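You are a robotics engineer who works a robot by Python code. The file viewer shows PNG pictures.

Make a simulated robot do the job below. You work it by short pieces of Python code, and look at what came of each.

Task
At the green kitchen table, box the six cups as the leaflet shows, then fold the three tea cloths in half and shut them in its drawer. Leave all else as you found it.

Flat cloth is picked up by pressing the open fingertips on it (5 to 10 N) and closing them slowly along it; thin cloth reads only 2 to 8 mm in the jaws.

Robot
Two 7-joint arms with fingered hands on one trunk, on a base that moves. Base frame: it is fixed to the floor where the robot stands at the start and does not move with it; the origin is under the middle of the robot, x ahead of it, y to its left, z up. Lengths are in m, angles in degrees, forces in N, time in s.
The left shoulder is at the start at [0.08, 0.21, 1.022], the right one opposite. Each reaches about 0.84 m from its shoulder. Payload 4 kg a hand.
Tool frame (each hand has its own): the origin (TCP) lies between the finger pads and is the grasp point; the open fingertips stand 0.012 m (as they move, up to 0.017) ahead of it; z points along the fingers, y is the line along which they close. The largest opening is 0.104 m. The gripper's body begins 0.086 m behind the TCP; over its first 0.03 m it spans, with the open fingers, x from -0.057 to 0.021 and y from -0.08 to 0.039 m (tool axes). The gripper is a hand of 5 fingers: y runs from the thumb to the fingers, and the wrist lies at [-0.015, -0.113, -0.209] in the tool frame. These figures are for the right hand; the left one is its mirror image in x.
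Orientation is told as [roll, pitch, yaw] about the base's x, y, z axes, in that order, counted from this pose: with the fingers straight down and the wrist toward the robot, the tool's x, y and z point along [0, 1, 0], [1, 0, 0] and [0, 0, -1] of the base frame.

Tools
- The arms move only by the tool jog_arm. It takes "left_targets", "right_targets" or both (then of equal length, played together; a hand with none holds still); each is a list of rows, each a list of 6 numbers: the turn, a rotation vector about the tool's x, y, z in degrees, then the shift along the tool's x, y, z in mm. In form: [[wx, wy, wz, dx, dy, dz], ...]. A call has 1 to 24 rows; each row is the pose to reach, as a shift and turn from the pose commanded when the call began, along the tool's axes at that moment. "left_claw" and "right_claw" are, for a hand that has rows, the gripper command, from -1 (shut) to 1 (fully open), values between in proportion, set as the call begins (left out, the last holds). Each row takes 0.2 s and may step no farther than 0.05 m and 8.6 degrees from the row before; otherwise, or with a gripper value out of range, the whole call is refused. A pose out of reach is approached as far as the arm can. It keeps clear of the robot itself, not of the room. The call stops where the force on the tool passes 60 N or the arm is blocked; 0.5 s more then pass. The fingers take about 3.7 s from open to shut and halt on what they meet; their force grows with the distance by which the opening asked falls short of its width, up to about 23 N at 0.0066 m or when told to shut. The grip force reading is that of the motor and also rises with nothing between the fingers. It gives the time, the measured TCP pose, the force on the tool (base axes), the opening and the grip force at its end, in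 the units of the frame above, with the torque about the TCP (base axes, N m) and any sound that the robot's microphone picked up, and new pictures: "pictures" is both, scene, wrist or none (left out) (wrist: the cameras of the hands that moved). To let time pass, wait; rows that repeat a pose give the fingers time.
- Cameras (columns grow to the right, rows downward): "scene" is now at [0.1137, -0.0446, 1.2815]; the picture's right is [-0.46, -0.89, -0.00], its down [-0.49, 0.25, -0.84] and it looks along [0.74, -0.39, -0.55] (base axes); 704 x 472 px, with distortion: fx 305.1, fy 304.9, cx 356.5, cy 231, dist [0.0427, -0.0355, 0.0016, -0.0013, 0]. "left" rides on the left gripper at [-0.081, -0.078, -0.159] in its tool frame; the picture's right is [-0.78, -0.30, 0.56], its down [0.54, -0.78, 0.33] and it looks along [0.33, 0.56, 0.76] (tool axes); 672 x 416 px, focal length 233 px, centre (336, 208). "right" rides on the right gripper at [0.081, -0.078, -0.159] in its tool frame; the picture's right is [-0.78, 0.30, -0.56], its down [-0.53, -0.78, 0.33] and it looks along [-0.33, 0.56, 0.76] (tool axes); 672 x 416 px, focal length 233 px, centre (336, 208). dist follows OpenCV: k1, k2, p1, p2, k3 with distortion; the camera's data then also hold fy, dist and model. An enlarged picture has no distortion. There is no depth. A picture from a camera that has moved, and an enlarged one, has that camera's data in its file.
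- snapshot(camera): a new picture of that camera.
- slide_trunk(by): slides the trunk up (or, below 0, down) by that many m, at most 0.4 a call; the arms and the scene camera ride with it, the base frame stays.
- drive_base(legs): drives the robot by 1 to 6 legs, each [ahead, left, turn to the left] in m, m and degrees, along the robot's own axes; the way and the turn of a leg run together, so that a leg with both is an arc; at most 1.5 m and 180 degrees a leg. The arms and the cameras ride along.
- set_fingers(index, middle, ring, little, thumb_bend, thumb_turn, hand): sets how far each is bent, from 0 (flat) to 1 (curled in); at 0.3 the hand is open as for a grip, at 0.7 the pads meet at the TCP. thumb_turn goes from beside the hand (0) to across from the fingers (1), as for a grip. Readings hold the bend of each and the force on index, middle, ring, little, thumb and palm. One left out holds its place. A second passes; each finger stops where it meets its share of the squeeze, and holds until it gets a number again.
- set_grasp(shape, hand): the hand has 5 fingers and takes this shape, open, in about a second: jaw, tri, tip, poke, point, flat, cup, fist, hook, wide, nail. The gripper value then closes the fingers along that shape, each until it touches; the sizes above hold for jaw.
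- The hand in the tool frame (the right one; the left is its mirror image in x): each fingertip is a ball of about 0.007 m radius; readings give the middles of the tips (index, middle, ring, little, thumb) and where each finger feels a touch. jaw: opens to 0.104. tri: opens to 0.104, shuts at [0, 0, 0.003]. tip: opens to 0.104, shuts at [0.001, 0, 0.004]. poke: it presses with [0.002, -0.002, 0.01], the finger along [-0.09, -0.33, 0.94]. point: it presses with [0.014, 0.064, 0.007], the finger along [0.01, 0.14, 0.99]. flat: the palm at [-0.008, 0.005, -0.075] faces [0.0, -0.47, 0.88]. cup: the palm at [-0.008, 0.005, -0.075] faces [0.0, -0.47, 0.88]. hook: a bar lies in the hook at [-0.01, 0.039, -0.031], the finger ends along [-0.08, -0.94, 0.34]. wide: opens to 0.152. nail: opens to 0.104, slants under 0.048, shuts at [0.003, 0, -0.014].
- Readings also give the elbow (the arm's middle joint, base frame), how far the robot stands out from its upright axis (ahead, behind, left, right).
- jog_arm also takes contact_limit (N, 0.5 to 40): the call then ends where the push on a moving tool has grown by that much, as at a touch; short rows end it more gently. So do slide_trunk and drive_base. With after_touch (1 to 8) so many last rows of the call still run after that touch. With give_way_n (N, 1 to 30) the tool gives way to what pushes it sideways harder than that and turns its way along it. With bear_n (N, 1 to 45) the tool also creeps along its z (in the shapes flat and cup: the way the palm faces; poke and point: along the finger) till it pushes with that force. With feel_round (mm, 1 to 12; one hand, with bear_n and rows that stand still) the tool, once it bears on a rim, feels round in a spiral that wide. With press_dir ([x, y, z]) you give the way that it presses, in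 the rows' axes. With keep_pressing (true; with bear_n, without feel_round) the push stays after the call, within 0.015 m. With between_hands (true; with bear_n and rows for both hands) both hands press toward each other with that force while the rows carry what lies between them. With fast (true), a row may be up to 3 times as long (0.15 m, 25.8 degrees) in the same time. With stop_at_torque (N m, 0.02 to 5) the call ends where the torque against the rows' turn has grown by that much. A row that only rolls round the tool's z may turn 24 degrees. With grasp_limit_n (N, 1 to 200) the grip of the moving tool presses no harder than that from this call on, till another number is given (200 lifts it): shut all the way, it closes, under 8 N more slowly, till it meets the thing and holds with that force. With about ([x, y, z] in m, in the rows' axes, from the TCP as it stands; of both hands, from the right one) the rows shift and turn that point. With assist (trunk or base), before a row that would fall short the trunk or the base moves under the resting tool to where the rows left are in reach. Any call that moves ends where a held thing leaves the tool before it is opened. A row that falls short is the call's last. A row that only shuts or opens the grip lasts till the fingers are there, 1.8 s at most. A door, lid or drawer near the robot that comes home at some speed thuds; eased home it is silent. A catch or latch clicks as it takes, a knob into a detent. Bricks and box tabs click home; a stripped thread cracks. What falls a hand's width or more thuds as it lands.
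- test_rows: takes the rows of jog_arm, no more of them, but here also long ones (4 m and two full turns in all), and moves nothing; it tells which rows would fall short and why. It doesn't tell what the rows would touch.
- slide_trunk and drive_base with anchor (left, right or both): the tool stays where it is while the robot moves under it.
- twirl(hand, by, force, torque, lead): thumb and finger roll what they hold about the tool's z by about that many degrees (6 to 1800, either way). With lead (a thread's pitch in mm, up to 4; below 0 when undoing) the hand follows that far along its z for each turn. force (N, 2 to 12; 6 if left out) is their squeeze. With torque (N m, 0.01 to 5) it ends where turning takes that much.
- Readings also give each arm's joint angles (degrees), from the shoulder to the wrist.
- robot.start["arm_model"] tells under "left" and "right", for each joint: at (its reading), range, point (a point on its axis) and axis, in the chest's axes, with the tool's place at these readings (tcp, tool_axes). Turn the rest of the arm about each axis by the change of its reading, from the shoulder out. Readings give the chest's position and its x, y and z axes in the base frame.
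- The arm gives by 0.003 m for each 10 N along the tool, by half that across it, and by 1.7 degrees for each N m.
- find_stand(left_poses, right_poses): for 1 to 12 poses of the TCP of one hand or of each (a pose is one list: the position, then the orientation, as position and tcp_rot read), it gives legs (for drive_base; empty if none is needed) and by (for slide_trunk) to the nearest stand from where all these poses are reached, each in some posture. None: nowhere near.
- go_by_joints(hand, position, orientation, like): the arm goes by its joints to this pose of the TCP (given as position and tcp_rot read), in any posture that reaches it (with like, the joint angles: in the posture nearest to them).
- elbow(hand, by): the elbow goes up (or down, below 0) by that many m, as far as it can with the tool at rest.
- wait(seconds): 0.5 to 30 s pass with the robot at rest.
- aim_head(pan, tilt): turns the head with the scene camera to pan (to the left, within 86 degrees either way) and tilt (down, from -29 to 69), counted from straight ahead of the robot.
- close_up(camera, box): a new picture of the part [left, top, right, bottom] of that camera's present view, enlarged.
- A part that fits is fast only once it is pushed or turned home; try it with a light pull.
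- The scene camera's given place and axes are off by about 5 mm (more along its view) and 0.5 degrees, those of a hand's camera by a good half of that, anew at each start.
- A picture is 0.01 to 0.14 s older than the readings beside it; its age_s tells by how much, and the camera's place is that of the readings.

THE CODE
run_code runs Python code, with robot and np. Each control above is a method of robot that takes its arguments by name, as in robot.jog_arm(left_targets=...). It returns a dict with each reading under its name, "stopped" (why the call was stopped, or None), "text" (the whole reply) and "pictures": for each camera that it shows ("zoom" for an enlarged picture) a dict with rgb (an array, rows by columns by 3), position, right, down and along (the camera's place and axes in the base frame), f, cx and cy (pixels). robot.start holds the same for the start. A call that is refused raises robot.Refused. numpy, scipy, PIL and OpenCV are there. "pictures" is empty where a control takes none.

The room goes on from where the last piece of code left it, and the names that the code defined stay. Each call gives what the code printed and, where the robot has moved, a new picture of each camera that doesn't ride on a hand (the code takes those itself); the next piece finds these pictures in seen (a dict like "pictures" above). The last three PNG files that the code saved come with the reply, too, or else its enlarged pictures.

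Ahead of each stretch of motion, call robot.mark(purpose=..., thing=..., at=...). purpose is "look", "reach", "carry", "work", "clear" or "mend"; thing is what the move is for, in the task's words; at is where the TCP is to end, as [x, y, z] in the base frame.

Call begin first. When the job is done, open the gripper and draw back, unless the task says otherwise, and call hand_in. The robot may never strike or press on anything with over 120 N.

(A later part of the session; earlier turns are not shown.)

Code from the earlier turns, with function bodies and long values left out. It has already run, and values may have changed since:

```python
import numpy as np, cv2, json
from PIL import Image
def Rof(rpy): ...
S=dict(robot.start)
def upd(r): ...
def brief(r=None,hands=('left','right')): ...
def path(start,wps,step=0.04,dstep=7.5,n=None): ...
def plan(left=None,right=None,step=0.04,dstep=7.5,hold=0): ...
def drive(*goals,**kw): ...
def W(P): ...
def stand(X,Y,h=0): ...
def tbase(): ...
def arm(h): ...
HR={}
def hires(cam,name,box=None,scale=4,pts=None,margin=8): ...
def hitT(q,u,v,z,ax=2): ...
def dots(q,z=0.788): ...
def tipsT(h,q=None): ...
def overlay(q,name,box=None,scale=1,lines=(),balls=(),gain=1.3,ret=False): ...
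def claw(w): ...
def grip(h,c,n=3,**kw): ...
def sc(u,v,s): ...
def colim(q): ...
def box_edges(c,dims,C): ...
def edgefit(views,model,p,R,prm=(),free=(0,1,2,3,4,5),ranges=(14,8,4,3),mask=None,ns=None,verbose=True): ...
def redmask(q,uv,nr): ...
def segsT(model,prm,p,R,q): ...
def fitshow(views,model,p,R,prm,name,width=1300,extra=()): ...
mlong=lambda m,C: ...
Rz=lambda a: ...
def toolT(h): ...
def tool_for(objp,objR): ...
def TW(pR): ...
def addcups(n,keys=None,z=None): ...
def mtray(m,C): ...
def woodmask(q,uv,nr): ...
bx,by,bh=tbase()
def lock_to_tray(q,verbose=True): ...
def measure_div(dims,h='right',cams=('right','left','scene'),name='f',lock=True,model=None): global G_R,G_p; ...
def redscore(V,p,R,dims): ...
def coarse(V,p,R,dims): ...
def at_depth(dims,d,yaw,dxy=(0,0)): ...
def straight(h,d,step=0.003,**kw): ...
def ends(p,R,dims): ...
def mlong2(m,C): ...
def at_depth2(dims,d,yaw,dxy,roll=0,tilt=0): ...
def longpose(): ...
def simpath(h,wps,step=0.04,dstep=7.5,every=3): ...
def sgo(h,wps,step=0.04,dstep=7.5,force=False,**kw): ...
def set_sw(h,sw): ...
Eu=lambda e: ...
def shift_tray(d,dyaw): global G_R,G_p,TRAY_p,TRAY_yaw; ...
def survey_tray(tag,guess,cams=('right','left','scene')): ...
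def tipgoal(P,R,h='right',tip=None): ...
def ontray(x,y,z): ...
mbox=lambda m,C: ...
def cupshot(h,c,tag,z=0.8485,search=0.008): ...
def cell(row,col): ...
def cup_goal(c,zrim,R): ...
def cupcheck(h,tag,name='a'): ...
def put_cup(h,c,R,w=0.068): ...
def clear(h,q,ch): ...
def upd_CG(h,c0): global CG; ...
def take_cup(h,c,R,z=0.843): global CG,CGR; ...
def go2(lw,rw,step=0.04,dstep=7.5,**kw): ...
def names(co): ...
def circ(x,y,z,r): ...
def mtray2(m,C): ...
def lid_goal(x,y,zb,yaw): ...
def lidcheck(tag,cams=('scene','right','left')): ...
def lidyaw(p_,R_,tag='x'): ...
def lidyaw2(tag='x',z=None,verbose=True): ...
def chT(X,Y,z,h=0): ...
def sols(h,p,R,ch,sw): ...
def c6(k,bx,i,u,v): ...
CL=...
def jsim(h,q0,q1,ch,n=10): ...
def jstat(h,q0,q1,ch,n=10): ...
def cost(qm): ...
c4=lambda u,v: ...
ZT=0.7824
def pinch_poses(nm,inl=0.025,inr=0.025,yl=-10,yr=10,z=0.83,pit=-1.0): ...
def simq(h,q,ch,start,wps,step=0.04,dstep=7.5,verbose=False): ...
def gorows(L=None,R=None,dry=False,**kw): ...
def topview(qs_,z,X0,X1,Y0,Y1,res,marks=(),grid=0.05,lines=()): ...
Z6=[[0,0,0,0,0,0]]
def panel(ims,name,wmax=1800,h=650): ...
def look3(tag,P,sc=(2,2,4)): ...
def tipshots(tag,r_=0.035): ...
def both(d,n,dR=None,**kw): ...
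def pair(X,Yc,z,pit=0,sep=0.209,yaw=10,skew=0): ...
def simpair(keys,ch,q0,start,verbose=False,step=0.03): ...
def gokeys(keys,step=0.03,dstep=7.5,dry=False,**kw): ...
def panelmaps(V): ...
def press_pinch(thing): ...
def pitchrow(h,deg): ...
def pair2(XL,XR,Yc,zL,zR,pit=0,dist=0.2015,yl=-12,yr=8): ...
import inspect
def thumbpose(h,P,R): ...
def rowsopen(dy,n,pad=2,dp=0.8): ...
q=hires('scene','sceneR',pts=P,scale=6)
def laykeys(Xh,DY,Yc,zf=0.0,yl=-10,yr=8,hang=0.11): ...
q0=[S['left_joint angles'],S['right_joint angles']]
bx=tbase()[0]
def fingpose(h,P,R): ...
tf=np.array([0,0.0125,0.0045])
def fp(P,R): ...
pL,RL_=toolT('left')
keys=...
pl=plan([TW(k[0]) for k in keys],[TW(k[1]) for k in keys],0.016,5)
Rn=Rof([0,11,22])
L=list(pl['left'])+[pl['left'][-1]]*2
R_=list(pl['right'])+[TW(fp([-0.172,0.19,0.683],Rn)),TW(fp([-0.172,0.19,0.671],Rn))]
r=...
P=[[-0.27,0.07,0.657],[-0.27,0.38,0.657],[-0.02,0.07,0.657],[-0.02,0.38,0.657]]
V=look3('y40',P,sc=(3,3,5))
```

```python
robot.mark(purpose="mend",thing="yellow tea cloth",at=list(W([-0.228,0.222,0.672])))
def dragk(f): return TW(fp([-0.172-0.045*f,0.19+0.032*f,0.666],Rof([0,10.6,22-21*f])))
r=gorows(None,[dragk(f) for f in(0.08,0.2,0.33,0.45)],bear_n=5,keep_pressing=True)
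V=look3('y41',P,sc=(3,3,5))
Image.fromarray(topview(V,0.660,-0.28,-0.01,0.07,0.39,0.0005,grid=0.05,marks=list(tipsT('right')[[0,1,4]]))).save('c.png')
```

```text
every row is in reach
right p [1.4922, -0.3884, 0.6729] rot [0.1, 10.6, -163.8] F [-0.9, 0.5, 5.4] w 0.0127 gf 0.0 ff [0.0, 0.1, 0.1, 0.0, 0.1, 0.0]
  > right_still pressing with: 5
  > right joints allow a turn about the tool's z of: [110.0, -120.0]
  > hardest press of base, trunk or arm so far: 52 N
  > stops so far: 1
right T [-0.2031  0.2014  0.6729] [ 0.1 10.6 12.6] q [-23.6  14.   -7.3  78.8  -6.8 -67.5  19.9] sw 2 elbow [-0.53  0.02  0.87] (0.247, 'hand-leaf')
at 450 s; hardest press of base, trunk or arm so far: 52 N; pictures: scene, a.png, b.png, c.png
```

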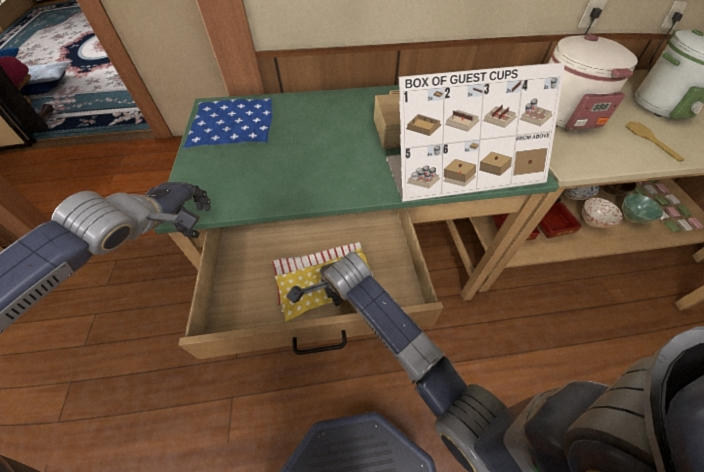

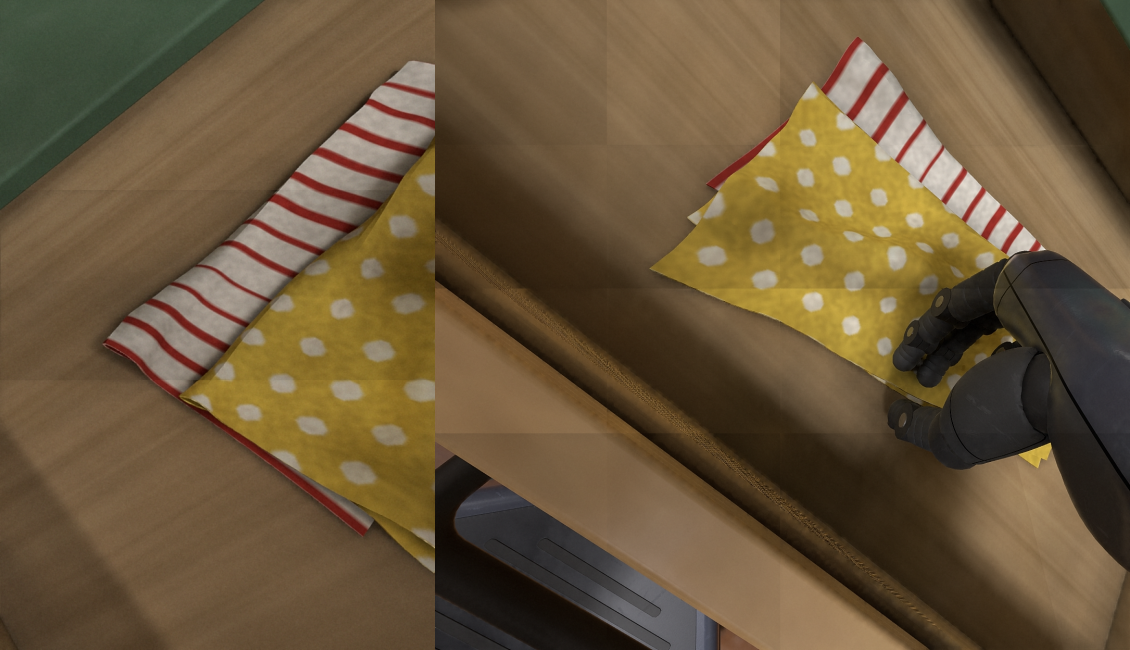

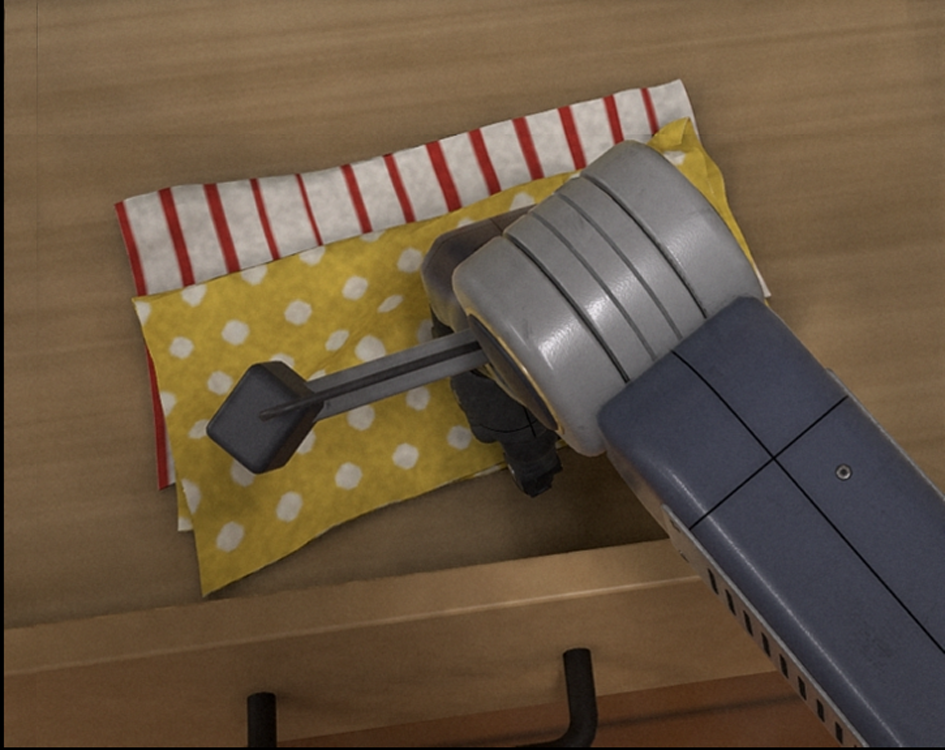

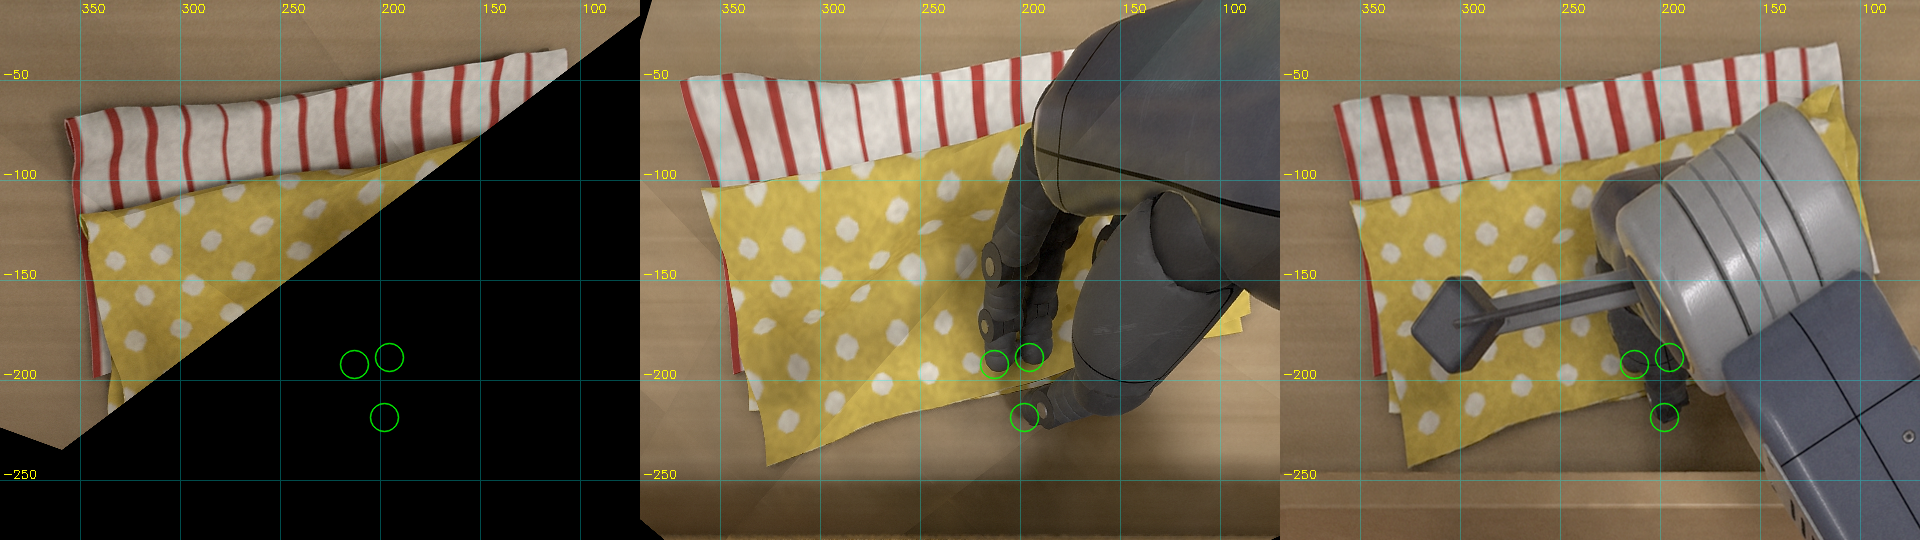

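```python
r=gorows(None,[dragk(f) for f in(0.55,0.68,0.8,0.92,1.0)],bear_n=5)
robot.mark(purpose="clear",thing="yellow tea cloth",at=list(W([-0.12,0.25,0.88])))
p0,R0_=toolT('right')
ks=[(p0+[0,0,0.02],R0_),(p0+[0.025,0,0.09],Rof([0,2,3])),(np.array([-0.12,0.25,0.88]),Rof([0,-14,8]))]
print(simpath('right',[TW(k) for k in ks],0.03,7,0))
ps=[TW((p0+[0,0,0.006],R0_))]+list(path(TW((p0+[0,0,0.006],R0_)),[TW(k) for k in ks],0.03,7))
r=gorows(None,ps,right_claw=claw(0.05))
V=look3('y42',P,sc=(3,3,5))
Image.fromarray(topview(V,0.662,-0.28,-0.01,0.07,0.39,0.0005,grid=0.05)).save('c.png')
```

```text
every row is in reach
right p [1.5193, -0.4067, 0.6723] rot [0.0, 11.0, -175.7] F [-1.4, 0.9, 2.7] w 0.0144 gf 0.1 ff [0.1, 0.0, 0.0, 0.1, 0.1, 0.1]
  > right joints allow a turn about the tool's z of: [100.0, -140.0]
  > hardest press of base, trunk or arm so far: 52 N
  > stops so far: 1
right T [-0.229   0.2213  0.6723] [ 0.  11.   0.7] q [-29.5  13.1  -9.1  79.9 -14.4 -72.3  40.1] sw 3 elbow [-0.53  0.02  0.86] (0.282, 'hand-leaf')
{'clear': (0.277, 'hand-leaf'), 'err': 0.0, 'margin': 37, 'j6': 75, 'jump': 4, 'sw': 5, 'n': 9, 'ok': True}
every row is in reach
right p [1.4121, -0.4438, 0.8797] rot [-0.1, -13.8, -168.0] F [0.9, 0.4, -0.3] w 0.0497 gf 0.1 ff [0.0, 0.0, 0.1, 0.1, 0.0, 0.0]
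  > right joints allow a turn about the tool's z of: [150.0, -200.0]
  > hardest press of base, trunk or arm so far: 52 N
  > stops so far: 1
right T [-0.1197  0.2517  0.8797] [ -0.1 -13.8   8.4] q [-27.4  28.  -10.8  92.8 -19.1 -75.4  27.9] sw 5 elbow [-0.47  0.05  0.89] (0.292, 'hand-leaf')
at 454 s; hardest press of base, trunk or arm so far: 52 N; pictures: scene, a.png, b.png, c.png
```

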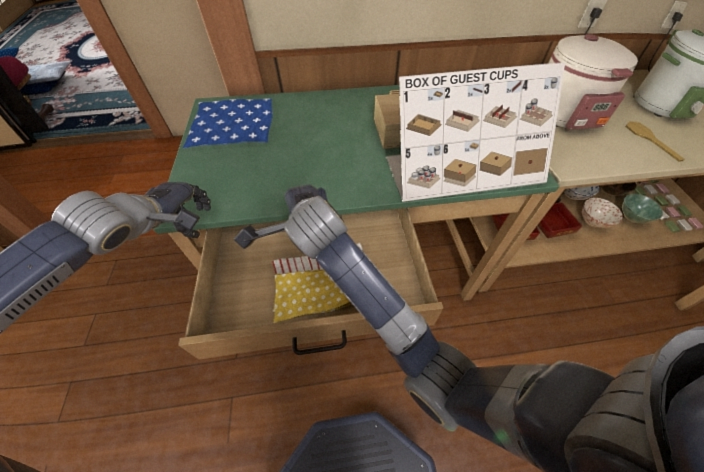

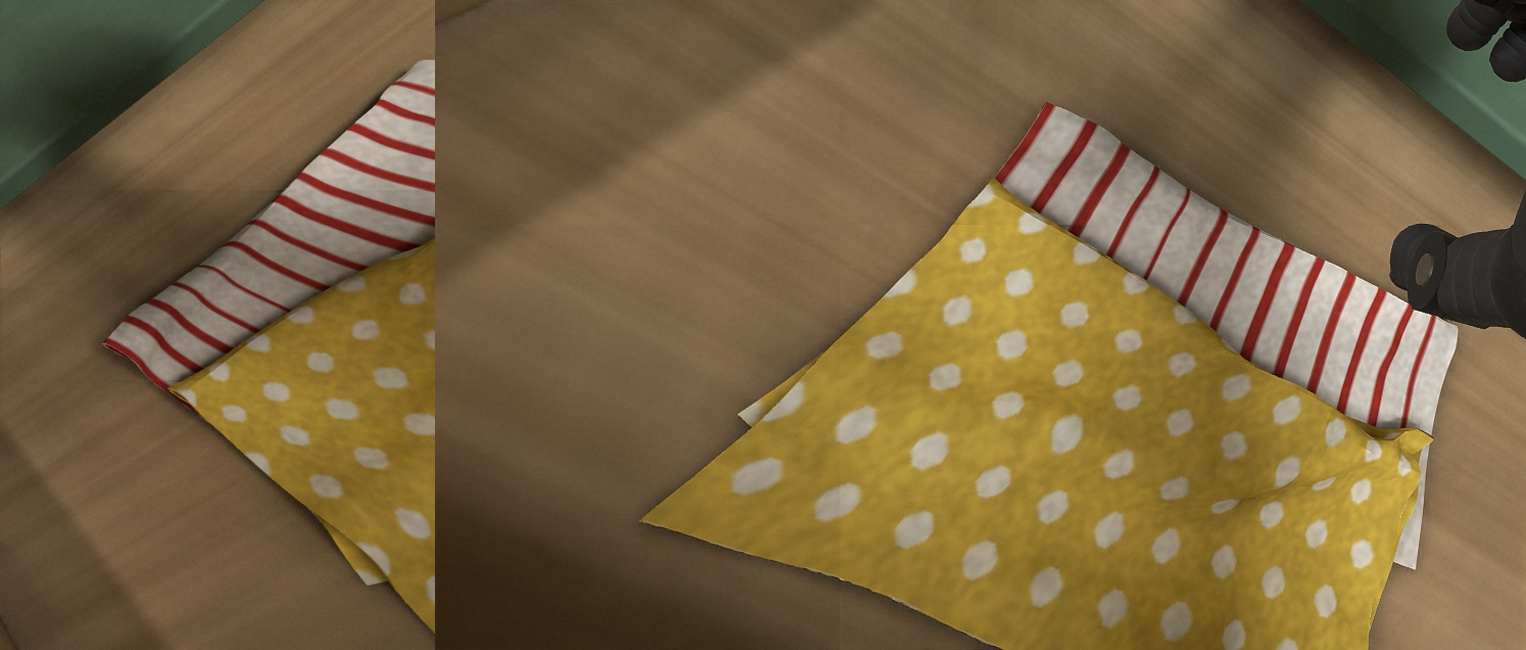

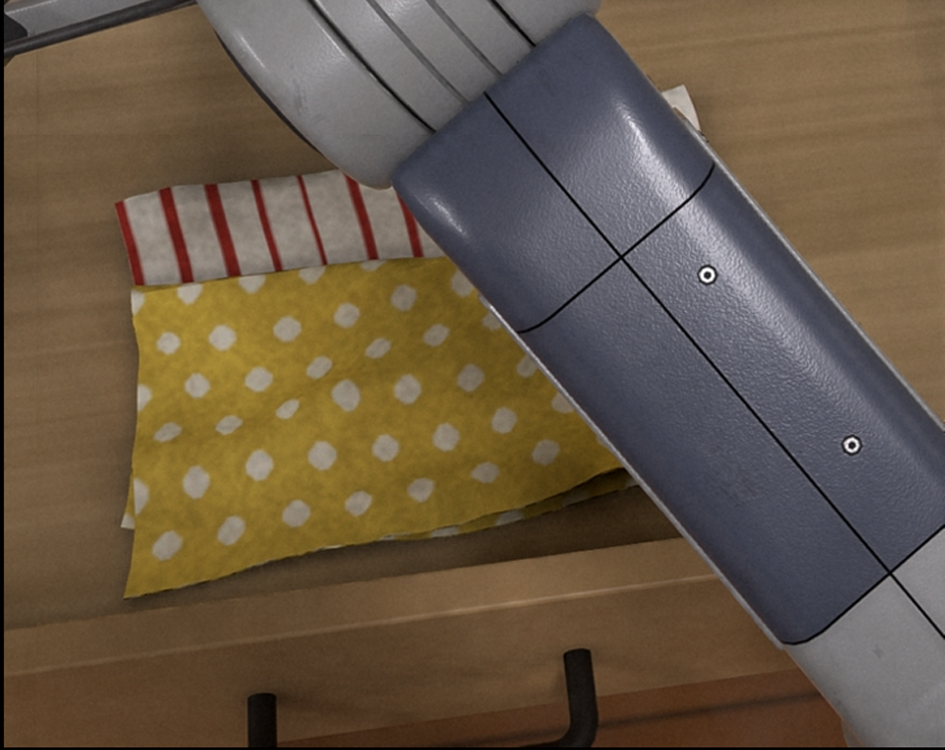

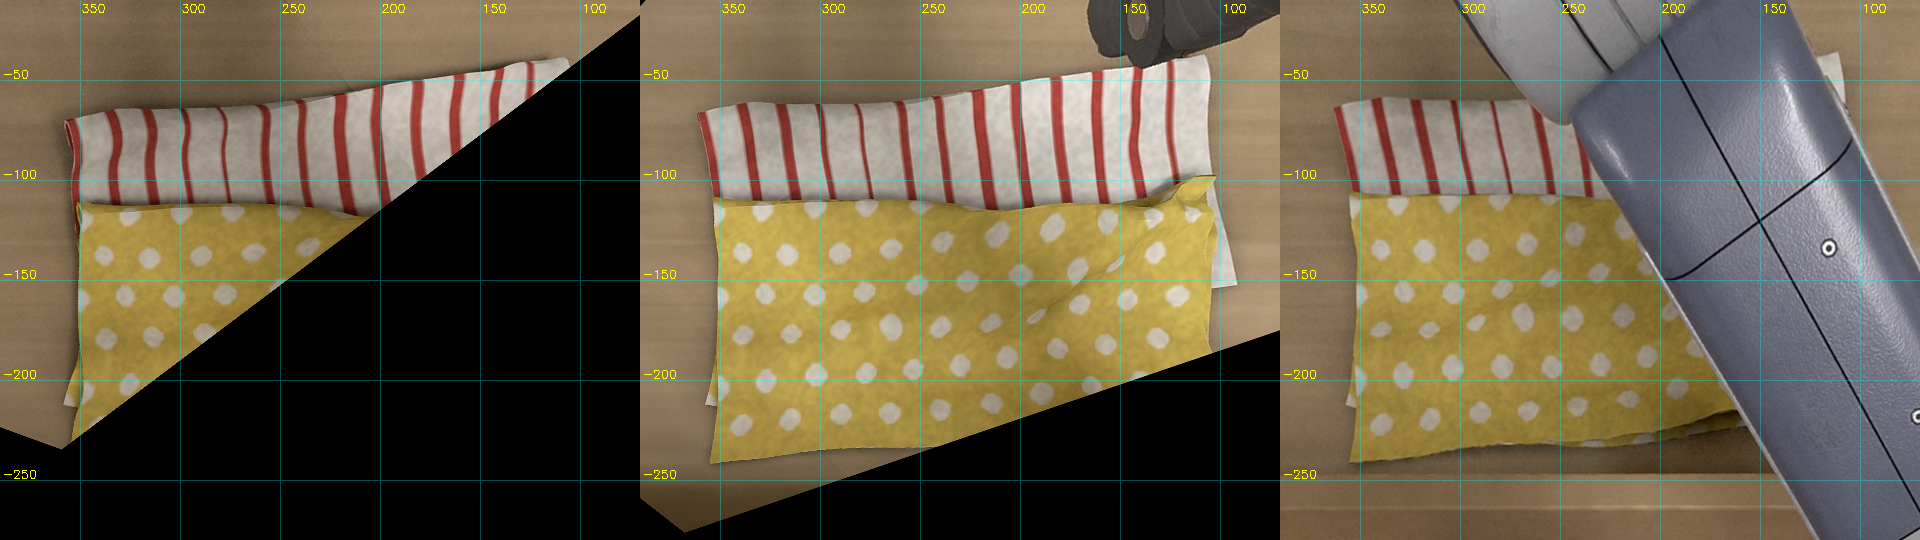

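```python
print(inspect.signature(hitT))
sc=robot.snapshot(camera='scene')['pictures']['scene']
for uv in[(55,245),(0,250),(20,147),(148,135),(200,128)]:
    print(uv,hitT(sc,uv,0.0))
print(CL['blue'])
Pb=[[0.28,0.33,ZT],[0.28,0.65,ZT],[0.61,0.33,ZT],[0.61,0.65,ZT]]
q=hires('scene','sceneB',pts=Pb,scale=6)
Image.fromarray(topview([q],ZT+0.001,0.28,0.62,0.33,0.66,0.0005)).save('b.png')
q0=[S['left_joint angles'],S['right_joint angles']]; bx,by,bh=tbase(); print(bx,by,bh)
for X,Y in[(-0.29,0.46),(-0.28,0.47),(-0.29,0.49)]:
    st=[(toolT(h)[0]+np.array([X-bx,Y-by,0]),toolT(h)[1]) for h in('left','right')]
    print(X,Y,st[0][0],st[1][0]); simpair([pinch_poses('blue',z=0.83,pit=0.1),pinch_poses('blue',z=0.793,pit=0.1),pinch_poses('blue',z=0.93,pit=0.1)],chT(X,Y,1.162),q0,st)
```

```text
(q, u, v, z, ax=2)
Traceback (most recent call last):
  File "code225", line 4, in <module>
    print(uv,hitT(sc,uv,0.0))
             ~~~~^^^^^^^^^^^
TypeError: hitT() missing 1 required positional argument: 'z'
at 454 s; hardest press of base, trunk or arm so far: 52 N; pictures: none, as the robot has not moved
```

```python
for uv in[(55,245),(0,250),(20,147),(148,135),(200,128)]:
    print(uv,hitT(sc,uv[0],uv[1],0.0))
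print(CL['blue'])
Pb=[[0.28,0.33,ZT],[0.28,0.65,ZT],[0.61,0.33,ZT],[0.61,0.65,ZT]]
q=hires('scene','sceneB',pts=Pb,scale=6)
Image.fromarray(topview([q],ZT+0.001,0.28,0.62,0.33,0.66,0.0005)).save('b.png')
q0=[S['left_joint angles'],S['right_joint angles']]; bx,by,bh=tbase(); print(bx,by,bh)
for X,Y in[(-0.29,0.46),(-0.28,0.47),(-0.29,0.49)]:
    st=[(toolT(h)[0]+np.array([X-bx,Y-by,0]),toolT(h)[1]) for h in('left','right')]
    print(X,Y,st[0][0],st[1][0]); simpair([pinch_poses('blue',z=0.83,pit=0.1),pinch_poses('blue',z=0.793,pit=0.1),pinch_poses('blue',z=0.93,pit=0.1)],chT(X,Y,1.162),q0,st)
```

```text
Traceback (most recent call last):
  File "code226", line 2, in <module>
    print(uv,hitT(sc,uv[0],uv[1],0.0))
             ~~~~^^^^^^^^^^^^^^^^^^^^
  File "code27", line 19, in hitT
    o,d=rayT(q,u,v); return o+d*(z-o[ax])/d[ax]
        ~~~~^^^^^^^
  File "code27", line 17, in rayT
    C,A=camT(q); d=np.array([(u-q['cx'])/q['f'],(v-q['cy'])/q['f'],1])@A; return C,d/np.linalg.norm(d)
        ~~~~^^^
  File "code27", line 6, in camT
    c=(cal or CAL)[q['cam']]
                   ~^^^^^^^
KeyError: 'cam'
at 454 s; hardest press of base, trunk or arm so far: 52 N; pictures: none, as the robot has not moved
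```

```python
qs=hires('scene','sceneAll',scale=2)
Image.fromarray(qs['rgb']).save('a.png')
print(CL['blue'])
Pb=[[0.28,0.33,ZT],[0.28,0.65,ZT],[0.61,0.33,ZT],[0.61,0.65,ZT]]
q=hires('scene','sceneB',pts=Pb,scale=6)
Image.fromarray(topview([q],ZT+0.001,0.28,0.62,0.33,0.66,0.0005)).save('b.png')
for uv in[(55,245),(0,250),(20,147),(148,135)]:
    print(uv,hitT(qs,2*uv[0],2*uv[1],0.0))
q0=[S['left_joint angles'],S['right_joint angles']]; bx,by,bh=tbase(); print(bx,by,bh)
for X,Y in[(-0.29,0.46),(-0.28,0.47),(-0.29,0.49)]:
    st=[(toolT(h)[0]+np.array([X-bx,Y-by,0]),toolT(h)[1]) for h in('left','right')]
    print(X,Y,st[0][0],st[1][0]); simpair([pinch_poses('blue',z=0.83,pit=0.1),pinch_poses('blue',z=0.793,pit=0.1),pinch_poses('blue',z=0.93,pit=0.1)],chT(X,Y,1.162),q0,st)
```

```text
{'xl': 0.446, 'xr': 0.442, 'yl': 0.611, 'yr': 0.349}
(55, 245) [0.6451 1.7098 0.    ]
(0, 250) [0.6509 1.9917 0.    ]
(20, 147) [1.6084 2.3517 0.    ]
(148, 135) [1.6334 1.4737 0.    ]
-0.6623235308756079 0.20862873830914958 -0.15999999999996817
-0.29 0.46 [0.2921 0.7214 0.8802] [0.2526 0.5031 0.8797]
left [ 15.  86. -85.  42.  72. -55.  20.] {'err': 0.0, 'marg': 30, 'j6': 41, 'jump': 13, 'clear': (0.151, 'hand-wall')}
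right [ -8.  67.  -2.  42.   2. -72.   0.] {'err': 0.0, 'marg': 30, 'j6': 53, 'jump': 12, 'clear': (0.154, 'hand-wall')}
-0.28 0.47 [0.3021 0.7314 0.8802] [0.2626 0.5131 0.8797]
left [ 16.  86. -86.  46.  70. -56.  23.] {'err': 0.0, 'marg': 34, 'j6': 42, 'jump': 12, 'clear': (0.151, 'hand-wall')}
right [ -7.  64.  -2.  47.   2. -74.  -1.] {'err': 0.0, 'marg': 35, 'j6': 56, 'jump': 11, 'clear': (0.154, 'hand-wall')}
-0.29 0.49 [0.2921 0.7514 0.8802] [0.2526 0.5331 0.8797]
left [ 11.  86. -85.  40.  70. -55.  22.] {'err': 0.0, 'marg': 27, 'j6': 41, 'jump': 13, 'clear': (0.151, 'hand-wall')}
right [ -5.  66.  -1.  44.   3. -73.  -3.] {'err': 0.0, 'marg': 31, 'j6': 54, 'jump': 10, 'clear': (0.154, 'hand-wall')}
at 454 s; hardest press of base, trunk or arm so far: 52 N; pictures: a.png, b.png
```

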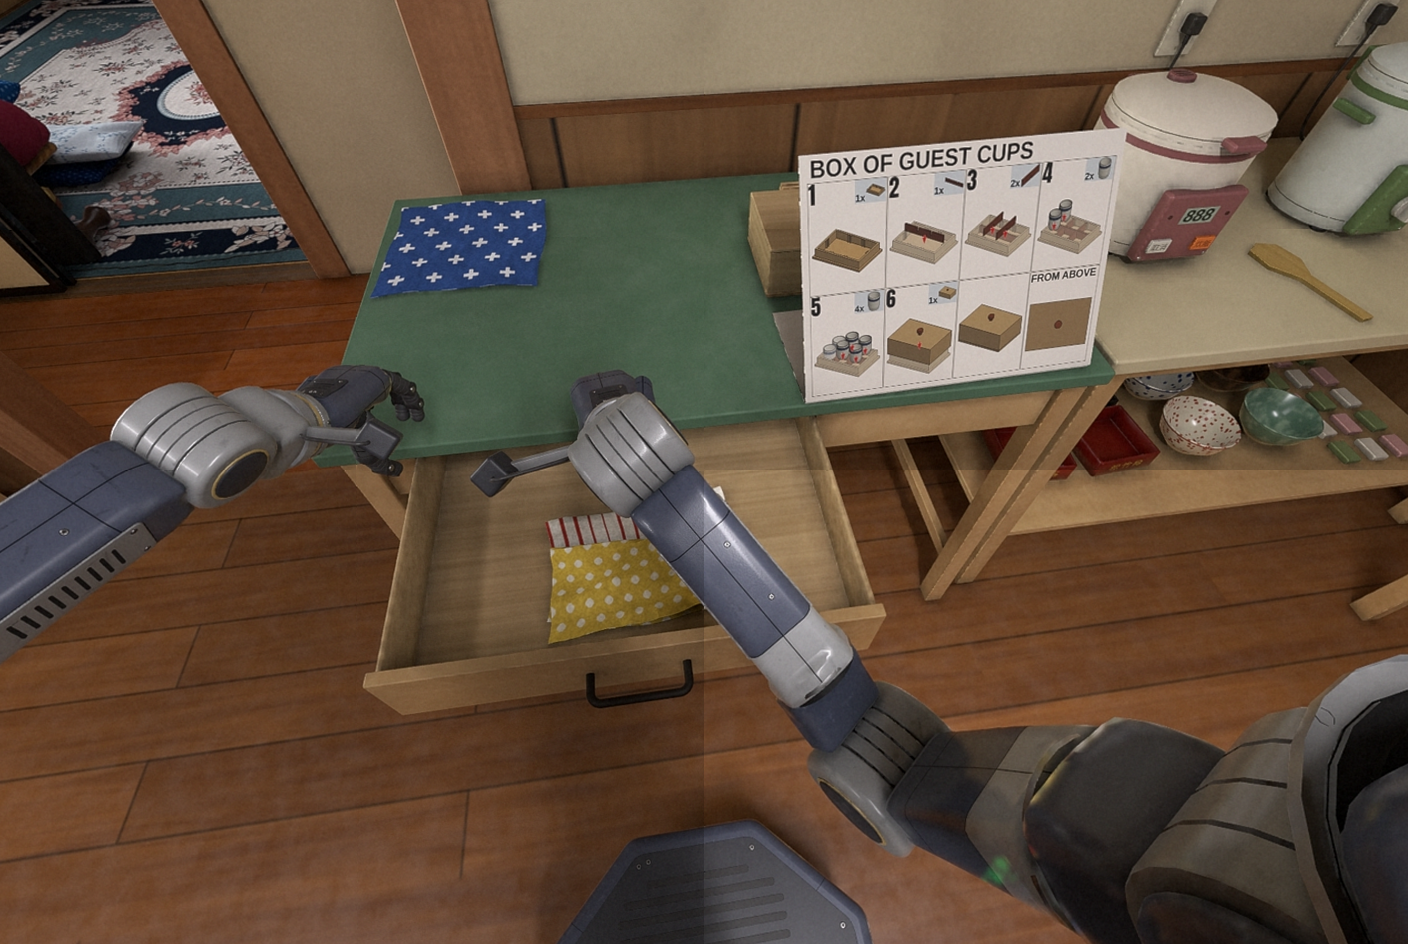

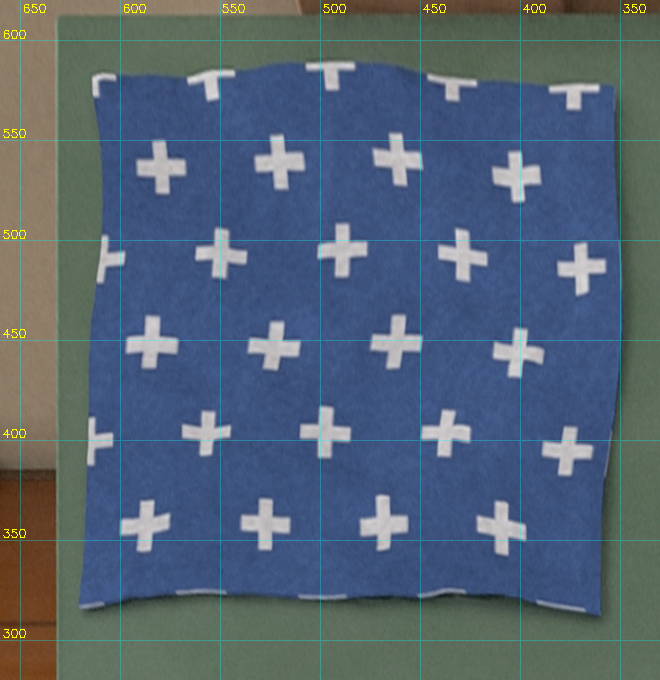

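```python
CL['blue'].update(xl=0.447,xr=0.4435,yl=0.6125,yr=0.3495)
kb=pinch_poses('blue',z=0.83,pit=0.1)
robot.mark(purpose="reach",thing="blue tea cloth",at=list(W(kb[1][0]-[0,0,0.037])))
r=drive(stand(-0.285,0.47,0))
if r['stopped'] is None:
    print(tbase())
    mid=((kb[0][0]*0.75+toolT('left')[0]*0.25+[0,0,0.02],Rof([0,-3,-10])),(kb[1][0]*0.75+toolT('right')[0]*0.25+[0,0,0.02],Rof([0,-3,10])))
    r=gokeys([mid,kb],step=0.03)
    V=look3('b1',Pb,sc=(2,2,5))
    Image.fromarray(topview(V,ZT+0.001,0.28,0.62,0.33,0.65,0.0005,marks=list(tipsT('left')[[0,1,4]])+list(tipsT('right')[[0,1,4]]))).save('c.png')
```

```text
left p [1.0198, -0.9477, 0.8797] rot [-0.1, -12.1, 174.0] F [-0.9, 0.3, 1.1] w 0.0499 gf 0.0 ff [0.0, 0.0, 0.0, 0.1, 0.0, 0.0]
right p [1.0443, -0.7274, 0.8792] rot [-0.1, -13.8, -167.7] F [-1.0, -0.9, -0.6] w 0.0497 gf 0.1 ff [0.1, 0.1, 0.2, 0.0, 0.0, 0.0]
  > hardest press of base, trunk or arm so far: 52 N
  > stops so far: 1
t 457.6 base [1.5795, -0.6439, -175.7] out [0.64, 0.27, 0.55, 0.3] chest [1.5767, -0.647, 1.1621] trunk [-0.537, 0.303] head [-8.1, 52.0]
(np.float64(-0.2743528564743573), np.float64(0.4618267750405563), 0.7400000000000091)
left {'clear': (0.15, 'hand-wall'), 'err': 0.0, 'margin': 38, 'j6': 43, 'jump': 10, 'sw': 84, 'n': 8, 'ok': True}
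right {'clear': (0.153, 'hand-wall'), 'err': 0.0, 'margin': 39, 'j6': 61, 'jump': 10, 'sw': 1, 'n': 8, 'ok': True}
every row is in reach
left p [0.867, -0.8131, 0.8286] rot [-0.1, -0.1, 173.3] F [0.5, 0.4, 0.5] w 0.0499 gf 0.0 ff [0.0, 0.0, 0.0, 0.0, 0.0, 0.1]
right p [0.8572, -0.6009, 0.8296] rot [0.2, 0.1, -166.4] F [-1.0, -1.0, 0.5] w 0.0497 gf 0.1 ff [0.1, 0.1, 0.0, 0.1, 0.0, 0.0]
  > left joints allow a turn about the tool's z of: [40.0, -60.0]
  > right joints allow a turn about the tool's z of: [60.0, -40.0]
  > hardest press of base, trunk or arm so far: 52 N
  > stops so far: 1
left T [0.4473 0.5865 0.8286] [ -0.1  -0.1 -10.3] q [ 15.2  75.3 -87.7  41.6  64.6 -45.3  23.1] sw 82 elbow [0.08 0.77 1.09] (0.151, 'hand-wall')
right T [0.4439 0.3741 0.8296] [ 0.2  0.1 10. ] q [ -8.1  55.8  -1.6  42.8   1.8 -61.4  -0.4] sw 1 elbow [0.04 0.29 0.98] (0.154, 'hand-wall')
at 460 s; hardest press of base, trunk or arm so far: 52 N; pictures: scene, a.png, b.png, c.png
```

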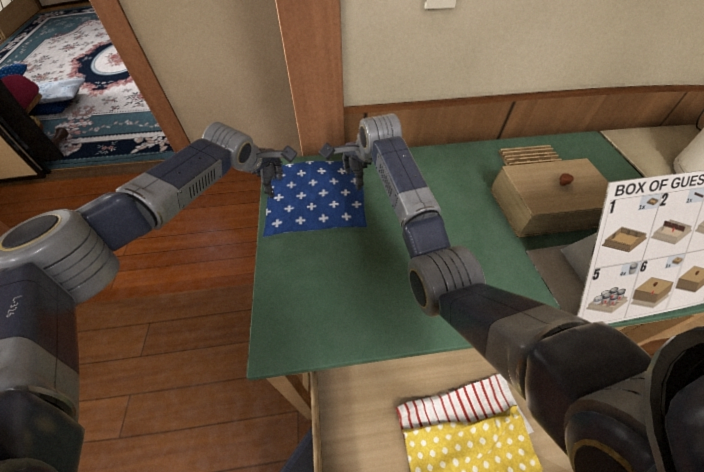

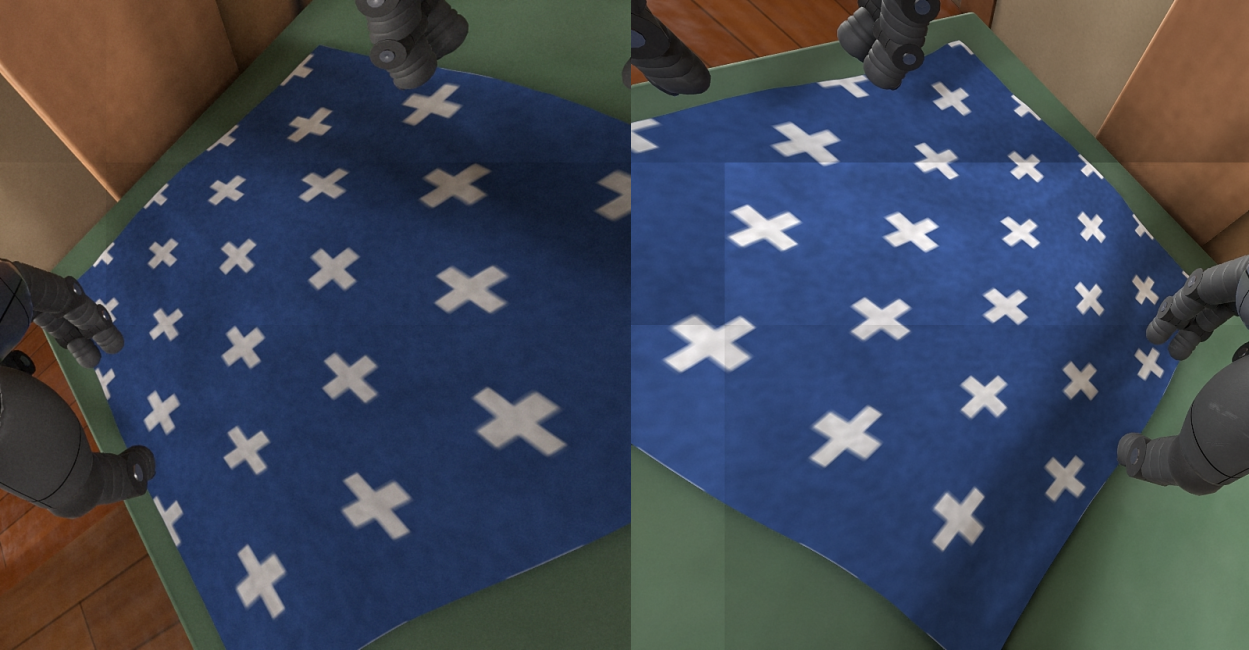

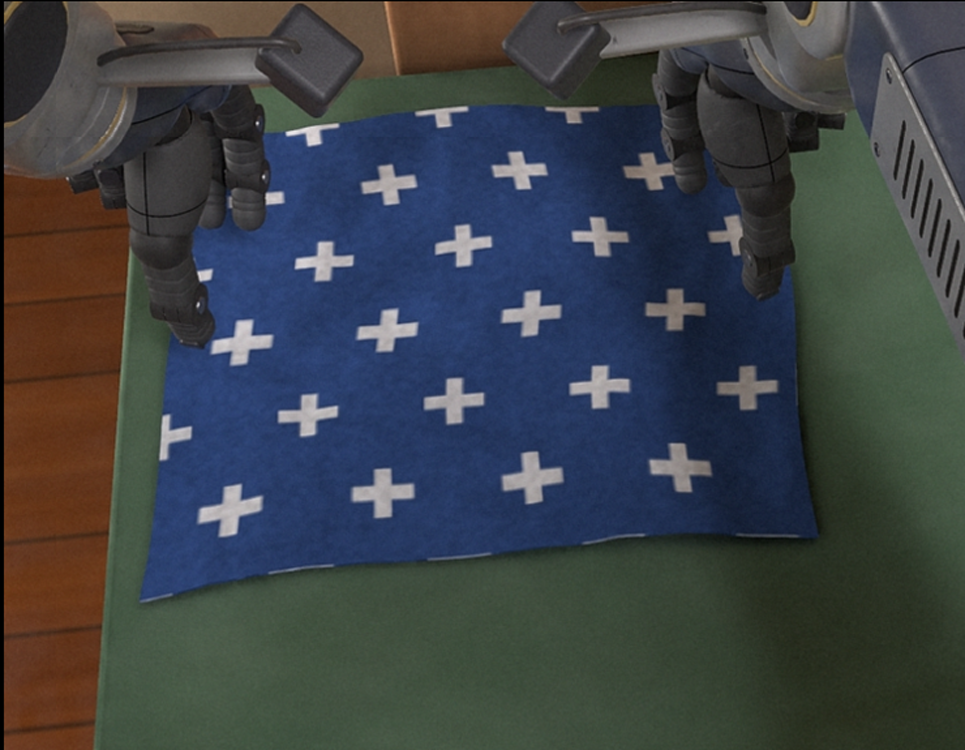

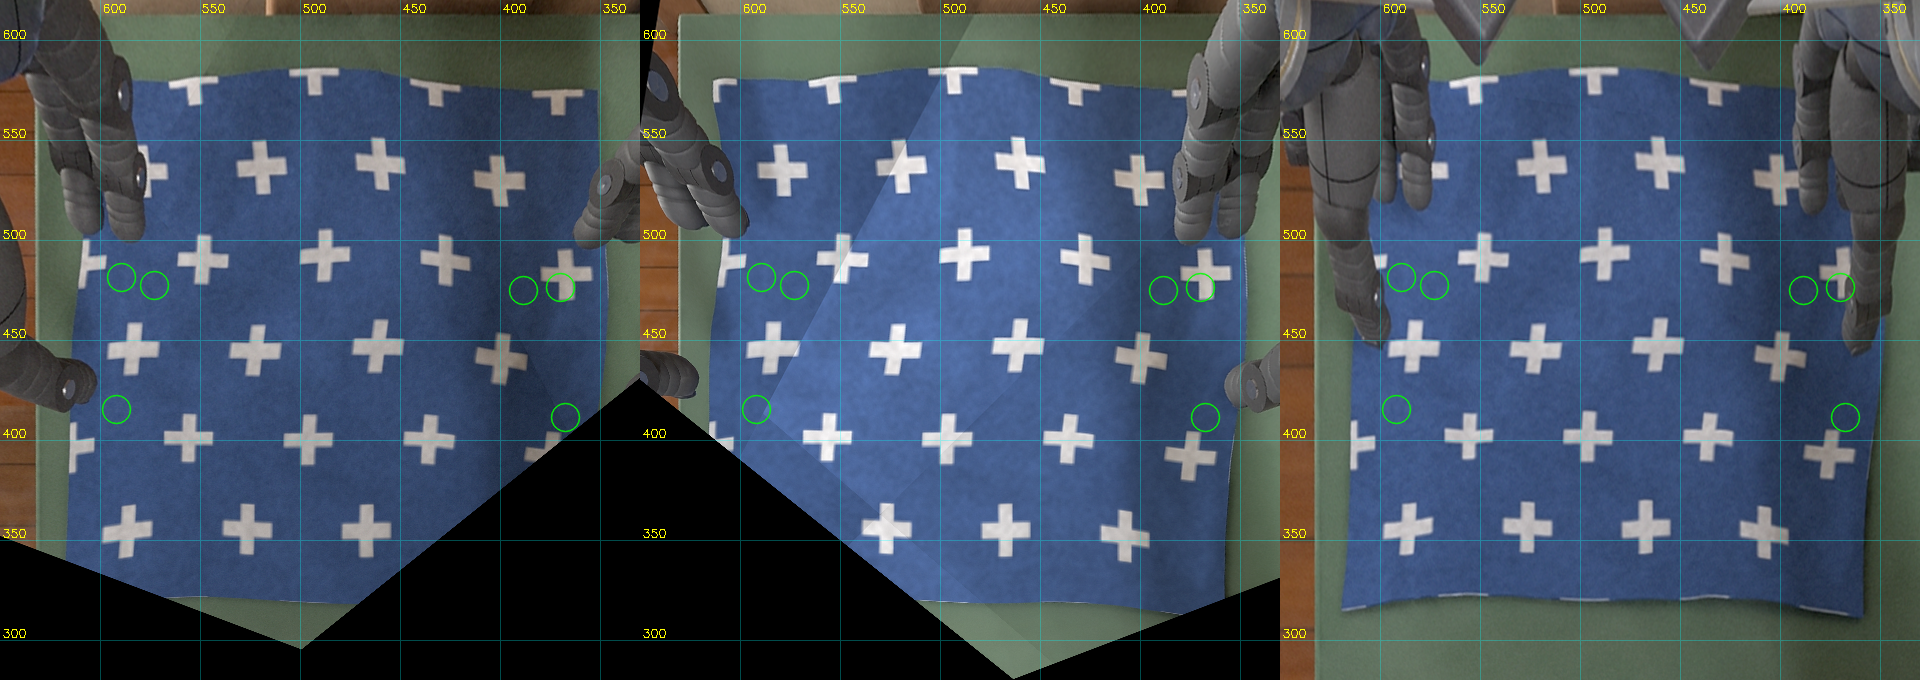

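```python
keys=[((np.array([0.449,0.5865,0.799]),Rof([0,0.2,-10])),(np.array([0.444,0.376,0.799]),Rof([0,0.2,10])))]
r=gokeys(keys,step=0.012,dstep=6)
r=upd(robot.jog_arm(left_targets=Z6*6,right_targets=Z6*6,bear_n=7,keep_pressing=True)); brief(r); arm('left'); arm('right')
print(tipsT('left')[[0,1,4]],tipsT('right')[[0,1,4]])
if r['stopped'] is None:
    robot.mark(purpose="work",thing="blue tea cloth",at=list(W([0.444,0.376,0.945])))
    r=upd(robot.jog_arm(left_targets=Z6*5,right_targets=Z6*5,bear_n=7,keep_pressing=True,left_claw=claw(0.026),right_claw=claw(0.026),grasp_limit_n=15)); brief(r); arm('left'); arm('right')
    print(tipsT('left')[[0,1,4]],tipsT('right')[[0,1,4]])
V=look3('b2',Pb,sc=(2,2,5))
Image.fromarray(topview(V,ZT+0.001,0.28,0.62,0.33,0.65,0.0005,marks=list(tipsT('left')[[0,1,4]])+list(tipsT('right')[[0,1,4]]))).save('c.png')
```

```text
left {'clear': (0.147, 'hand-wall'), 'err': 0.0, 'margin': 34, 'j6': 42, 'jump': 2, 'sw': 82, 'n': 3, 'ok': True}
right {'clear': (0.152, 'hand-wall'), 'err': 0.0, 'margin': 36, 'j6': 56, 'jump': 2, 'sw': 2, 'n': 3, 'ok': True}
every row is in reach
left p [0.8654, -0.8142, 0.8007] rot [0.3, 0.5, 173.8] F [0.1, 0.1, 1.5] w 0.0499 gf 0.1 ff [0.1, 0.0, 0.0, 0.1, 0.1, 0.1]
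right p [0.8574, -0.603, 0.8003] rot [-0.2, 0.3, -166.4] F [-0.3, -0.4, 0.9] w 0.0497 gf 0.0 ff [0.0, 0.0, 0.0, 0.1, 0.0, 0.0]
  > left joints allow a turn about the tool's z of: [30.0, -50.0]
  > right joints allow a turn about the tool's z of: [50.0, -40.0]
  > hardest press of base, trunk or arm so far: 52 N
  > stops so far: 1
left T [0.4489 0.5875 0.8007] [ 0.3  0.5 -9.8] q [ 12.9  73.4 -89.4  36.9  65.7 -42.3  22.1] sw 84 elbow [0.08 0.76 1.08] (0.148, 'hand-wall')
right T [0.4438 0.3762 0.8003] [-0.2  0.3 10. ] q [ -8.4  54.8  -1.9  38.9   1.3 -56.8   0. ] sw 2 elbow [0.04 0.29 0.97] (0.154, 'hand-wall')
left p [0.8649, -0.8142, 0.7923] rot [0.3, -0.1, 173.8] F [1.2, -0.5, 7.9] w 0.0502 gf 0.0 ff [0.1, 0.1, 0.1, 0.0, 0.0, 0.0]
right p [0.8564, -0.6029, 0.7929] rot [-0.3, -0.1, -166.3] F [-0.4, -1.8, 6.8] w 0.0504 gf 0.0 ff [0.1, 0.0, 0.0, 0.0, 0.1, 0.0]
  > left_mean force: [0.5, -0.25, 2.49]
  > left_still pressing with: 7
  > right_mean force: [-0.67, -1.25, 3.38]
  > right_still pressing with: 7
  > left joints allow a turn about the tool's z of: [30.0, -50.0]
  > right joints allow a turn about the tool's z of: [50.0, -40.0]
  > hardest press of base, trunk or arm so far: 52 N
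  > stops so far: 1
left T [0.4494 0.5874 0.7923] [ 0.3 -0.1 -9.8] q [ 12.1  72.2 -88.9  35.1  65.4 -40.6  21.3] sw 83 elbow [0.08 0.76 1.07] (0.149, 'hand-wall')
right T [0.4448 0.376  0.7929] [-0.3 -0.1 10.1] q [ -8.4  54.9  -1.9  36.8   1.3 -54.6  -0.2] sw 2 elbow [0.04 0.29 0.97] (0.153, 'hand-wall')
[[0.4791 0.574  0.7887]
 [0.4825 0.5902 0.7895]
 [0.4178 0.5929 0.7899]] [[0.4749 0.3907 0.7892]
 [0.4772 0.3721 0.7893]
 [0.4125 0.3695 0.7899]]
STOPPED: stopped in row 3 (left hand): the held thing left the tool; the commanded pose is now the measured one
left p [0.8624, -0.8135, 0.7929] rot [0.0, -0.1, 173.8] F [0.5, -1.2, 1.5] w 0.023 gf 0.1 ff [0.0, 0.0, 0.0, 0.0, 0.1, 0.0]
right p [0.8543, -0.6032, 0.7924] rot [-0.2, -0.2, -166.4] F [-0.7, -1.9, 0.4] w 0.0173 gf 12.4 ff [0.1, 0.0, 0.0, 0.0, 0.0, 0.1]
  > left_mean force: [-2.36, 1.02, 5.46]
  > right_mean force: [-2.0, -2.06, 5.79]
  > left joints allow a turn about the tool's z of: [30.0, -50.0]
  > right joints allow a turn about the tool's z of: [50.0, -40.0]
  > hardest press of base, trunk or arm so far: 52 N
  > stops so far: 1
  > stopped in row 3 (left hand): the held thing left the tool; the commanded pose is now the measured one
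left T [0.4519 0.5866 0.7929] [ 0.  -0.1 -9.8] q [ 12.   72.4 -88.6  35.   65.5 -40.8  21.1] sw 83 elbow [0.08 0.76 1.07] (0.146, 'hand-wall')
right T [0.4469 0.3762 0.7924] [-0.2 -0.2 10. ] q [ -8.4  54.8  -1.8  37.1   1.4 -54.5  -0.1] sw 2 elbow [0.04 0.29 0.97] (0.152, 'hand-wall')
[[0.4694 0.5742 0.7892]
 [0.4725 0.5914 0.7892]
 [0.4314 0.5903 0.7894]] [[0.4573 0.386  0.7904]
 [0.4592 0.3694 0.7906]
 [0.4428 0.3773 0.7932]]
at 465 s; hardest press of base, trunk or arm so far: 52 N; pictures: scene, a.png, b.png, c.png
```

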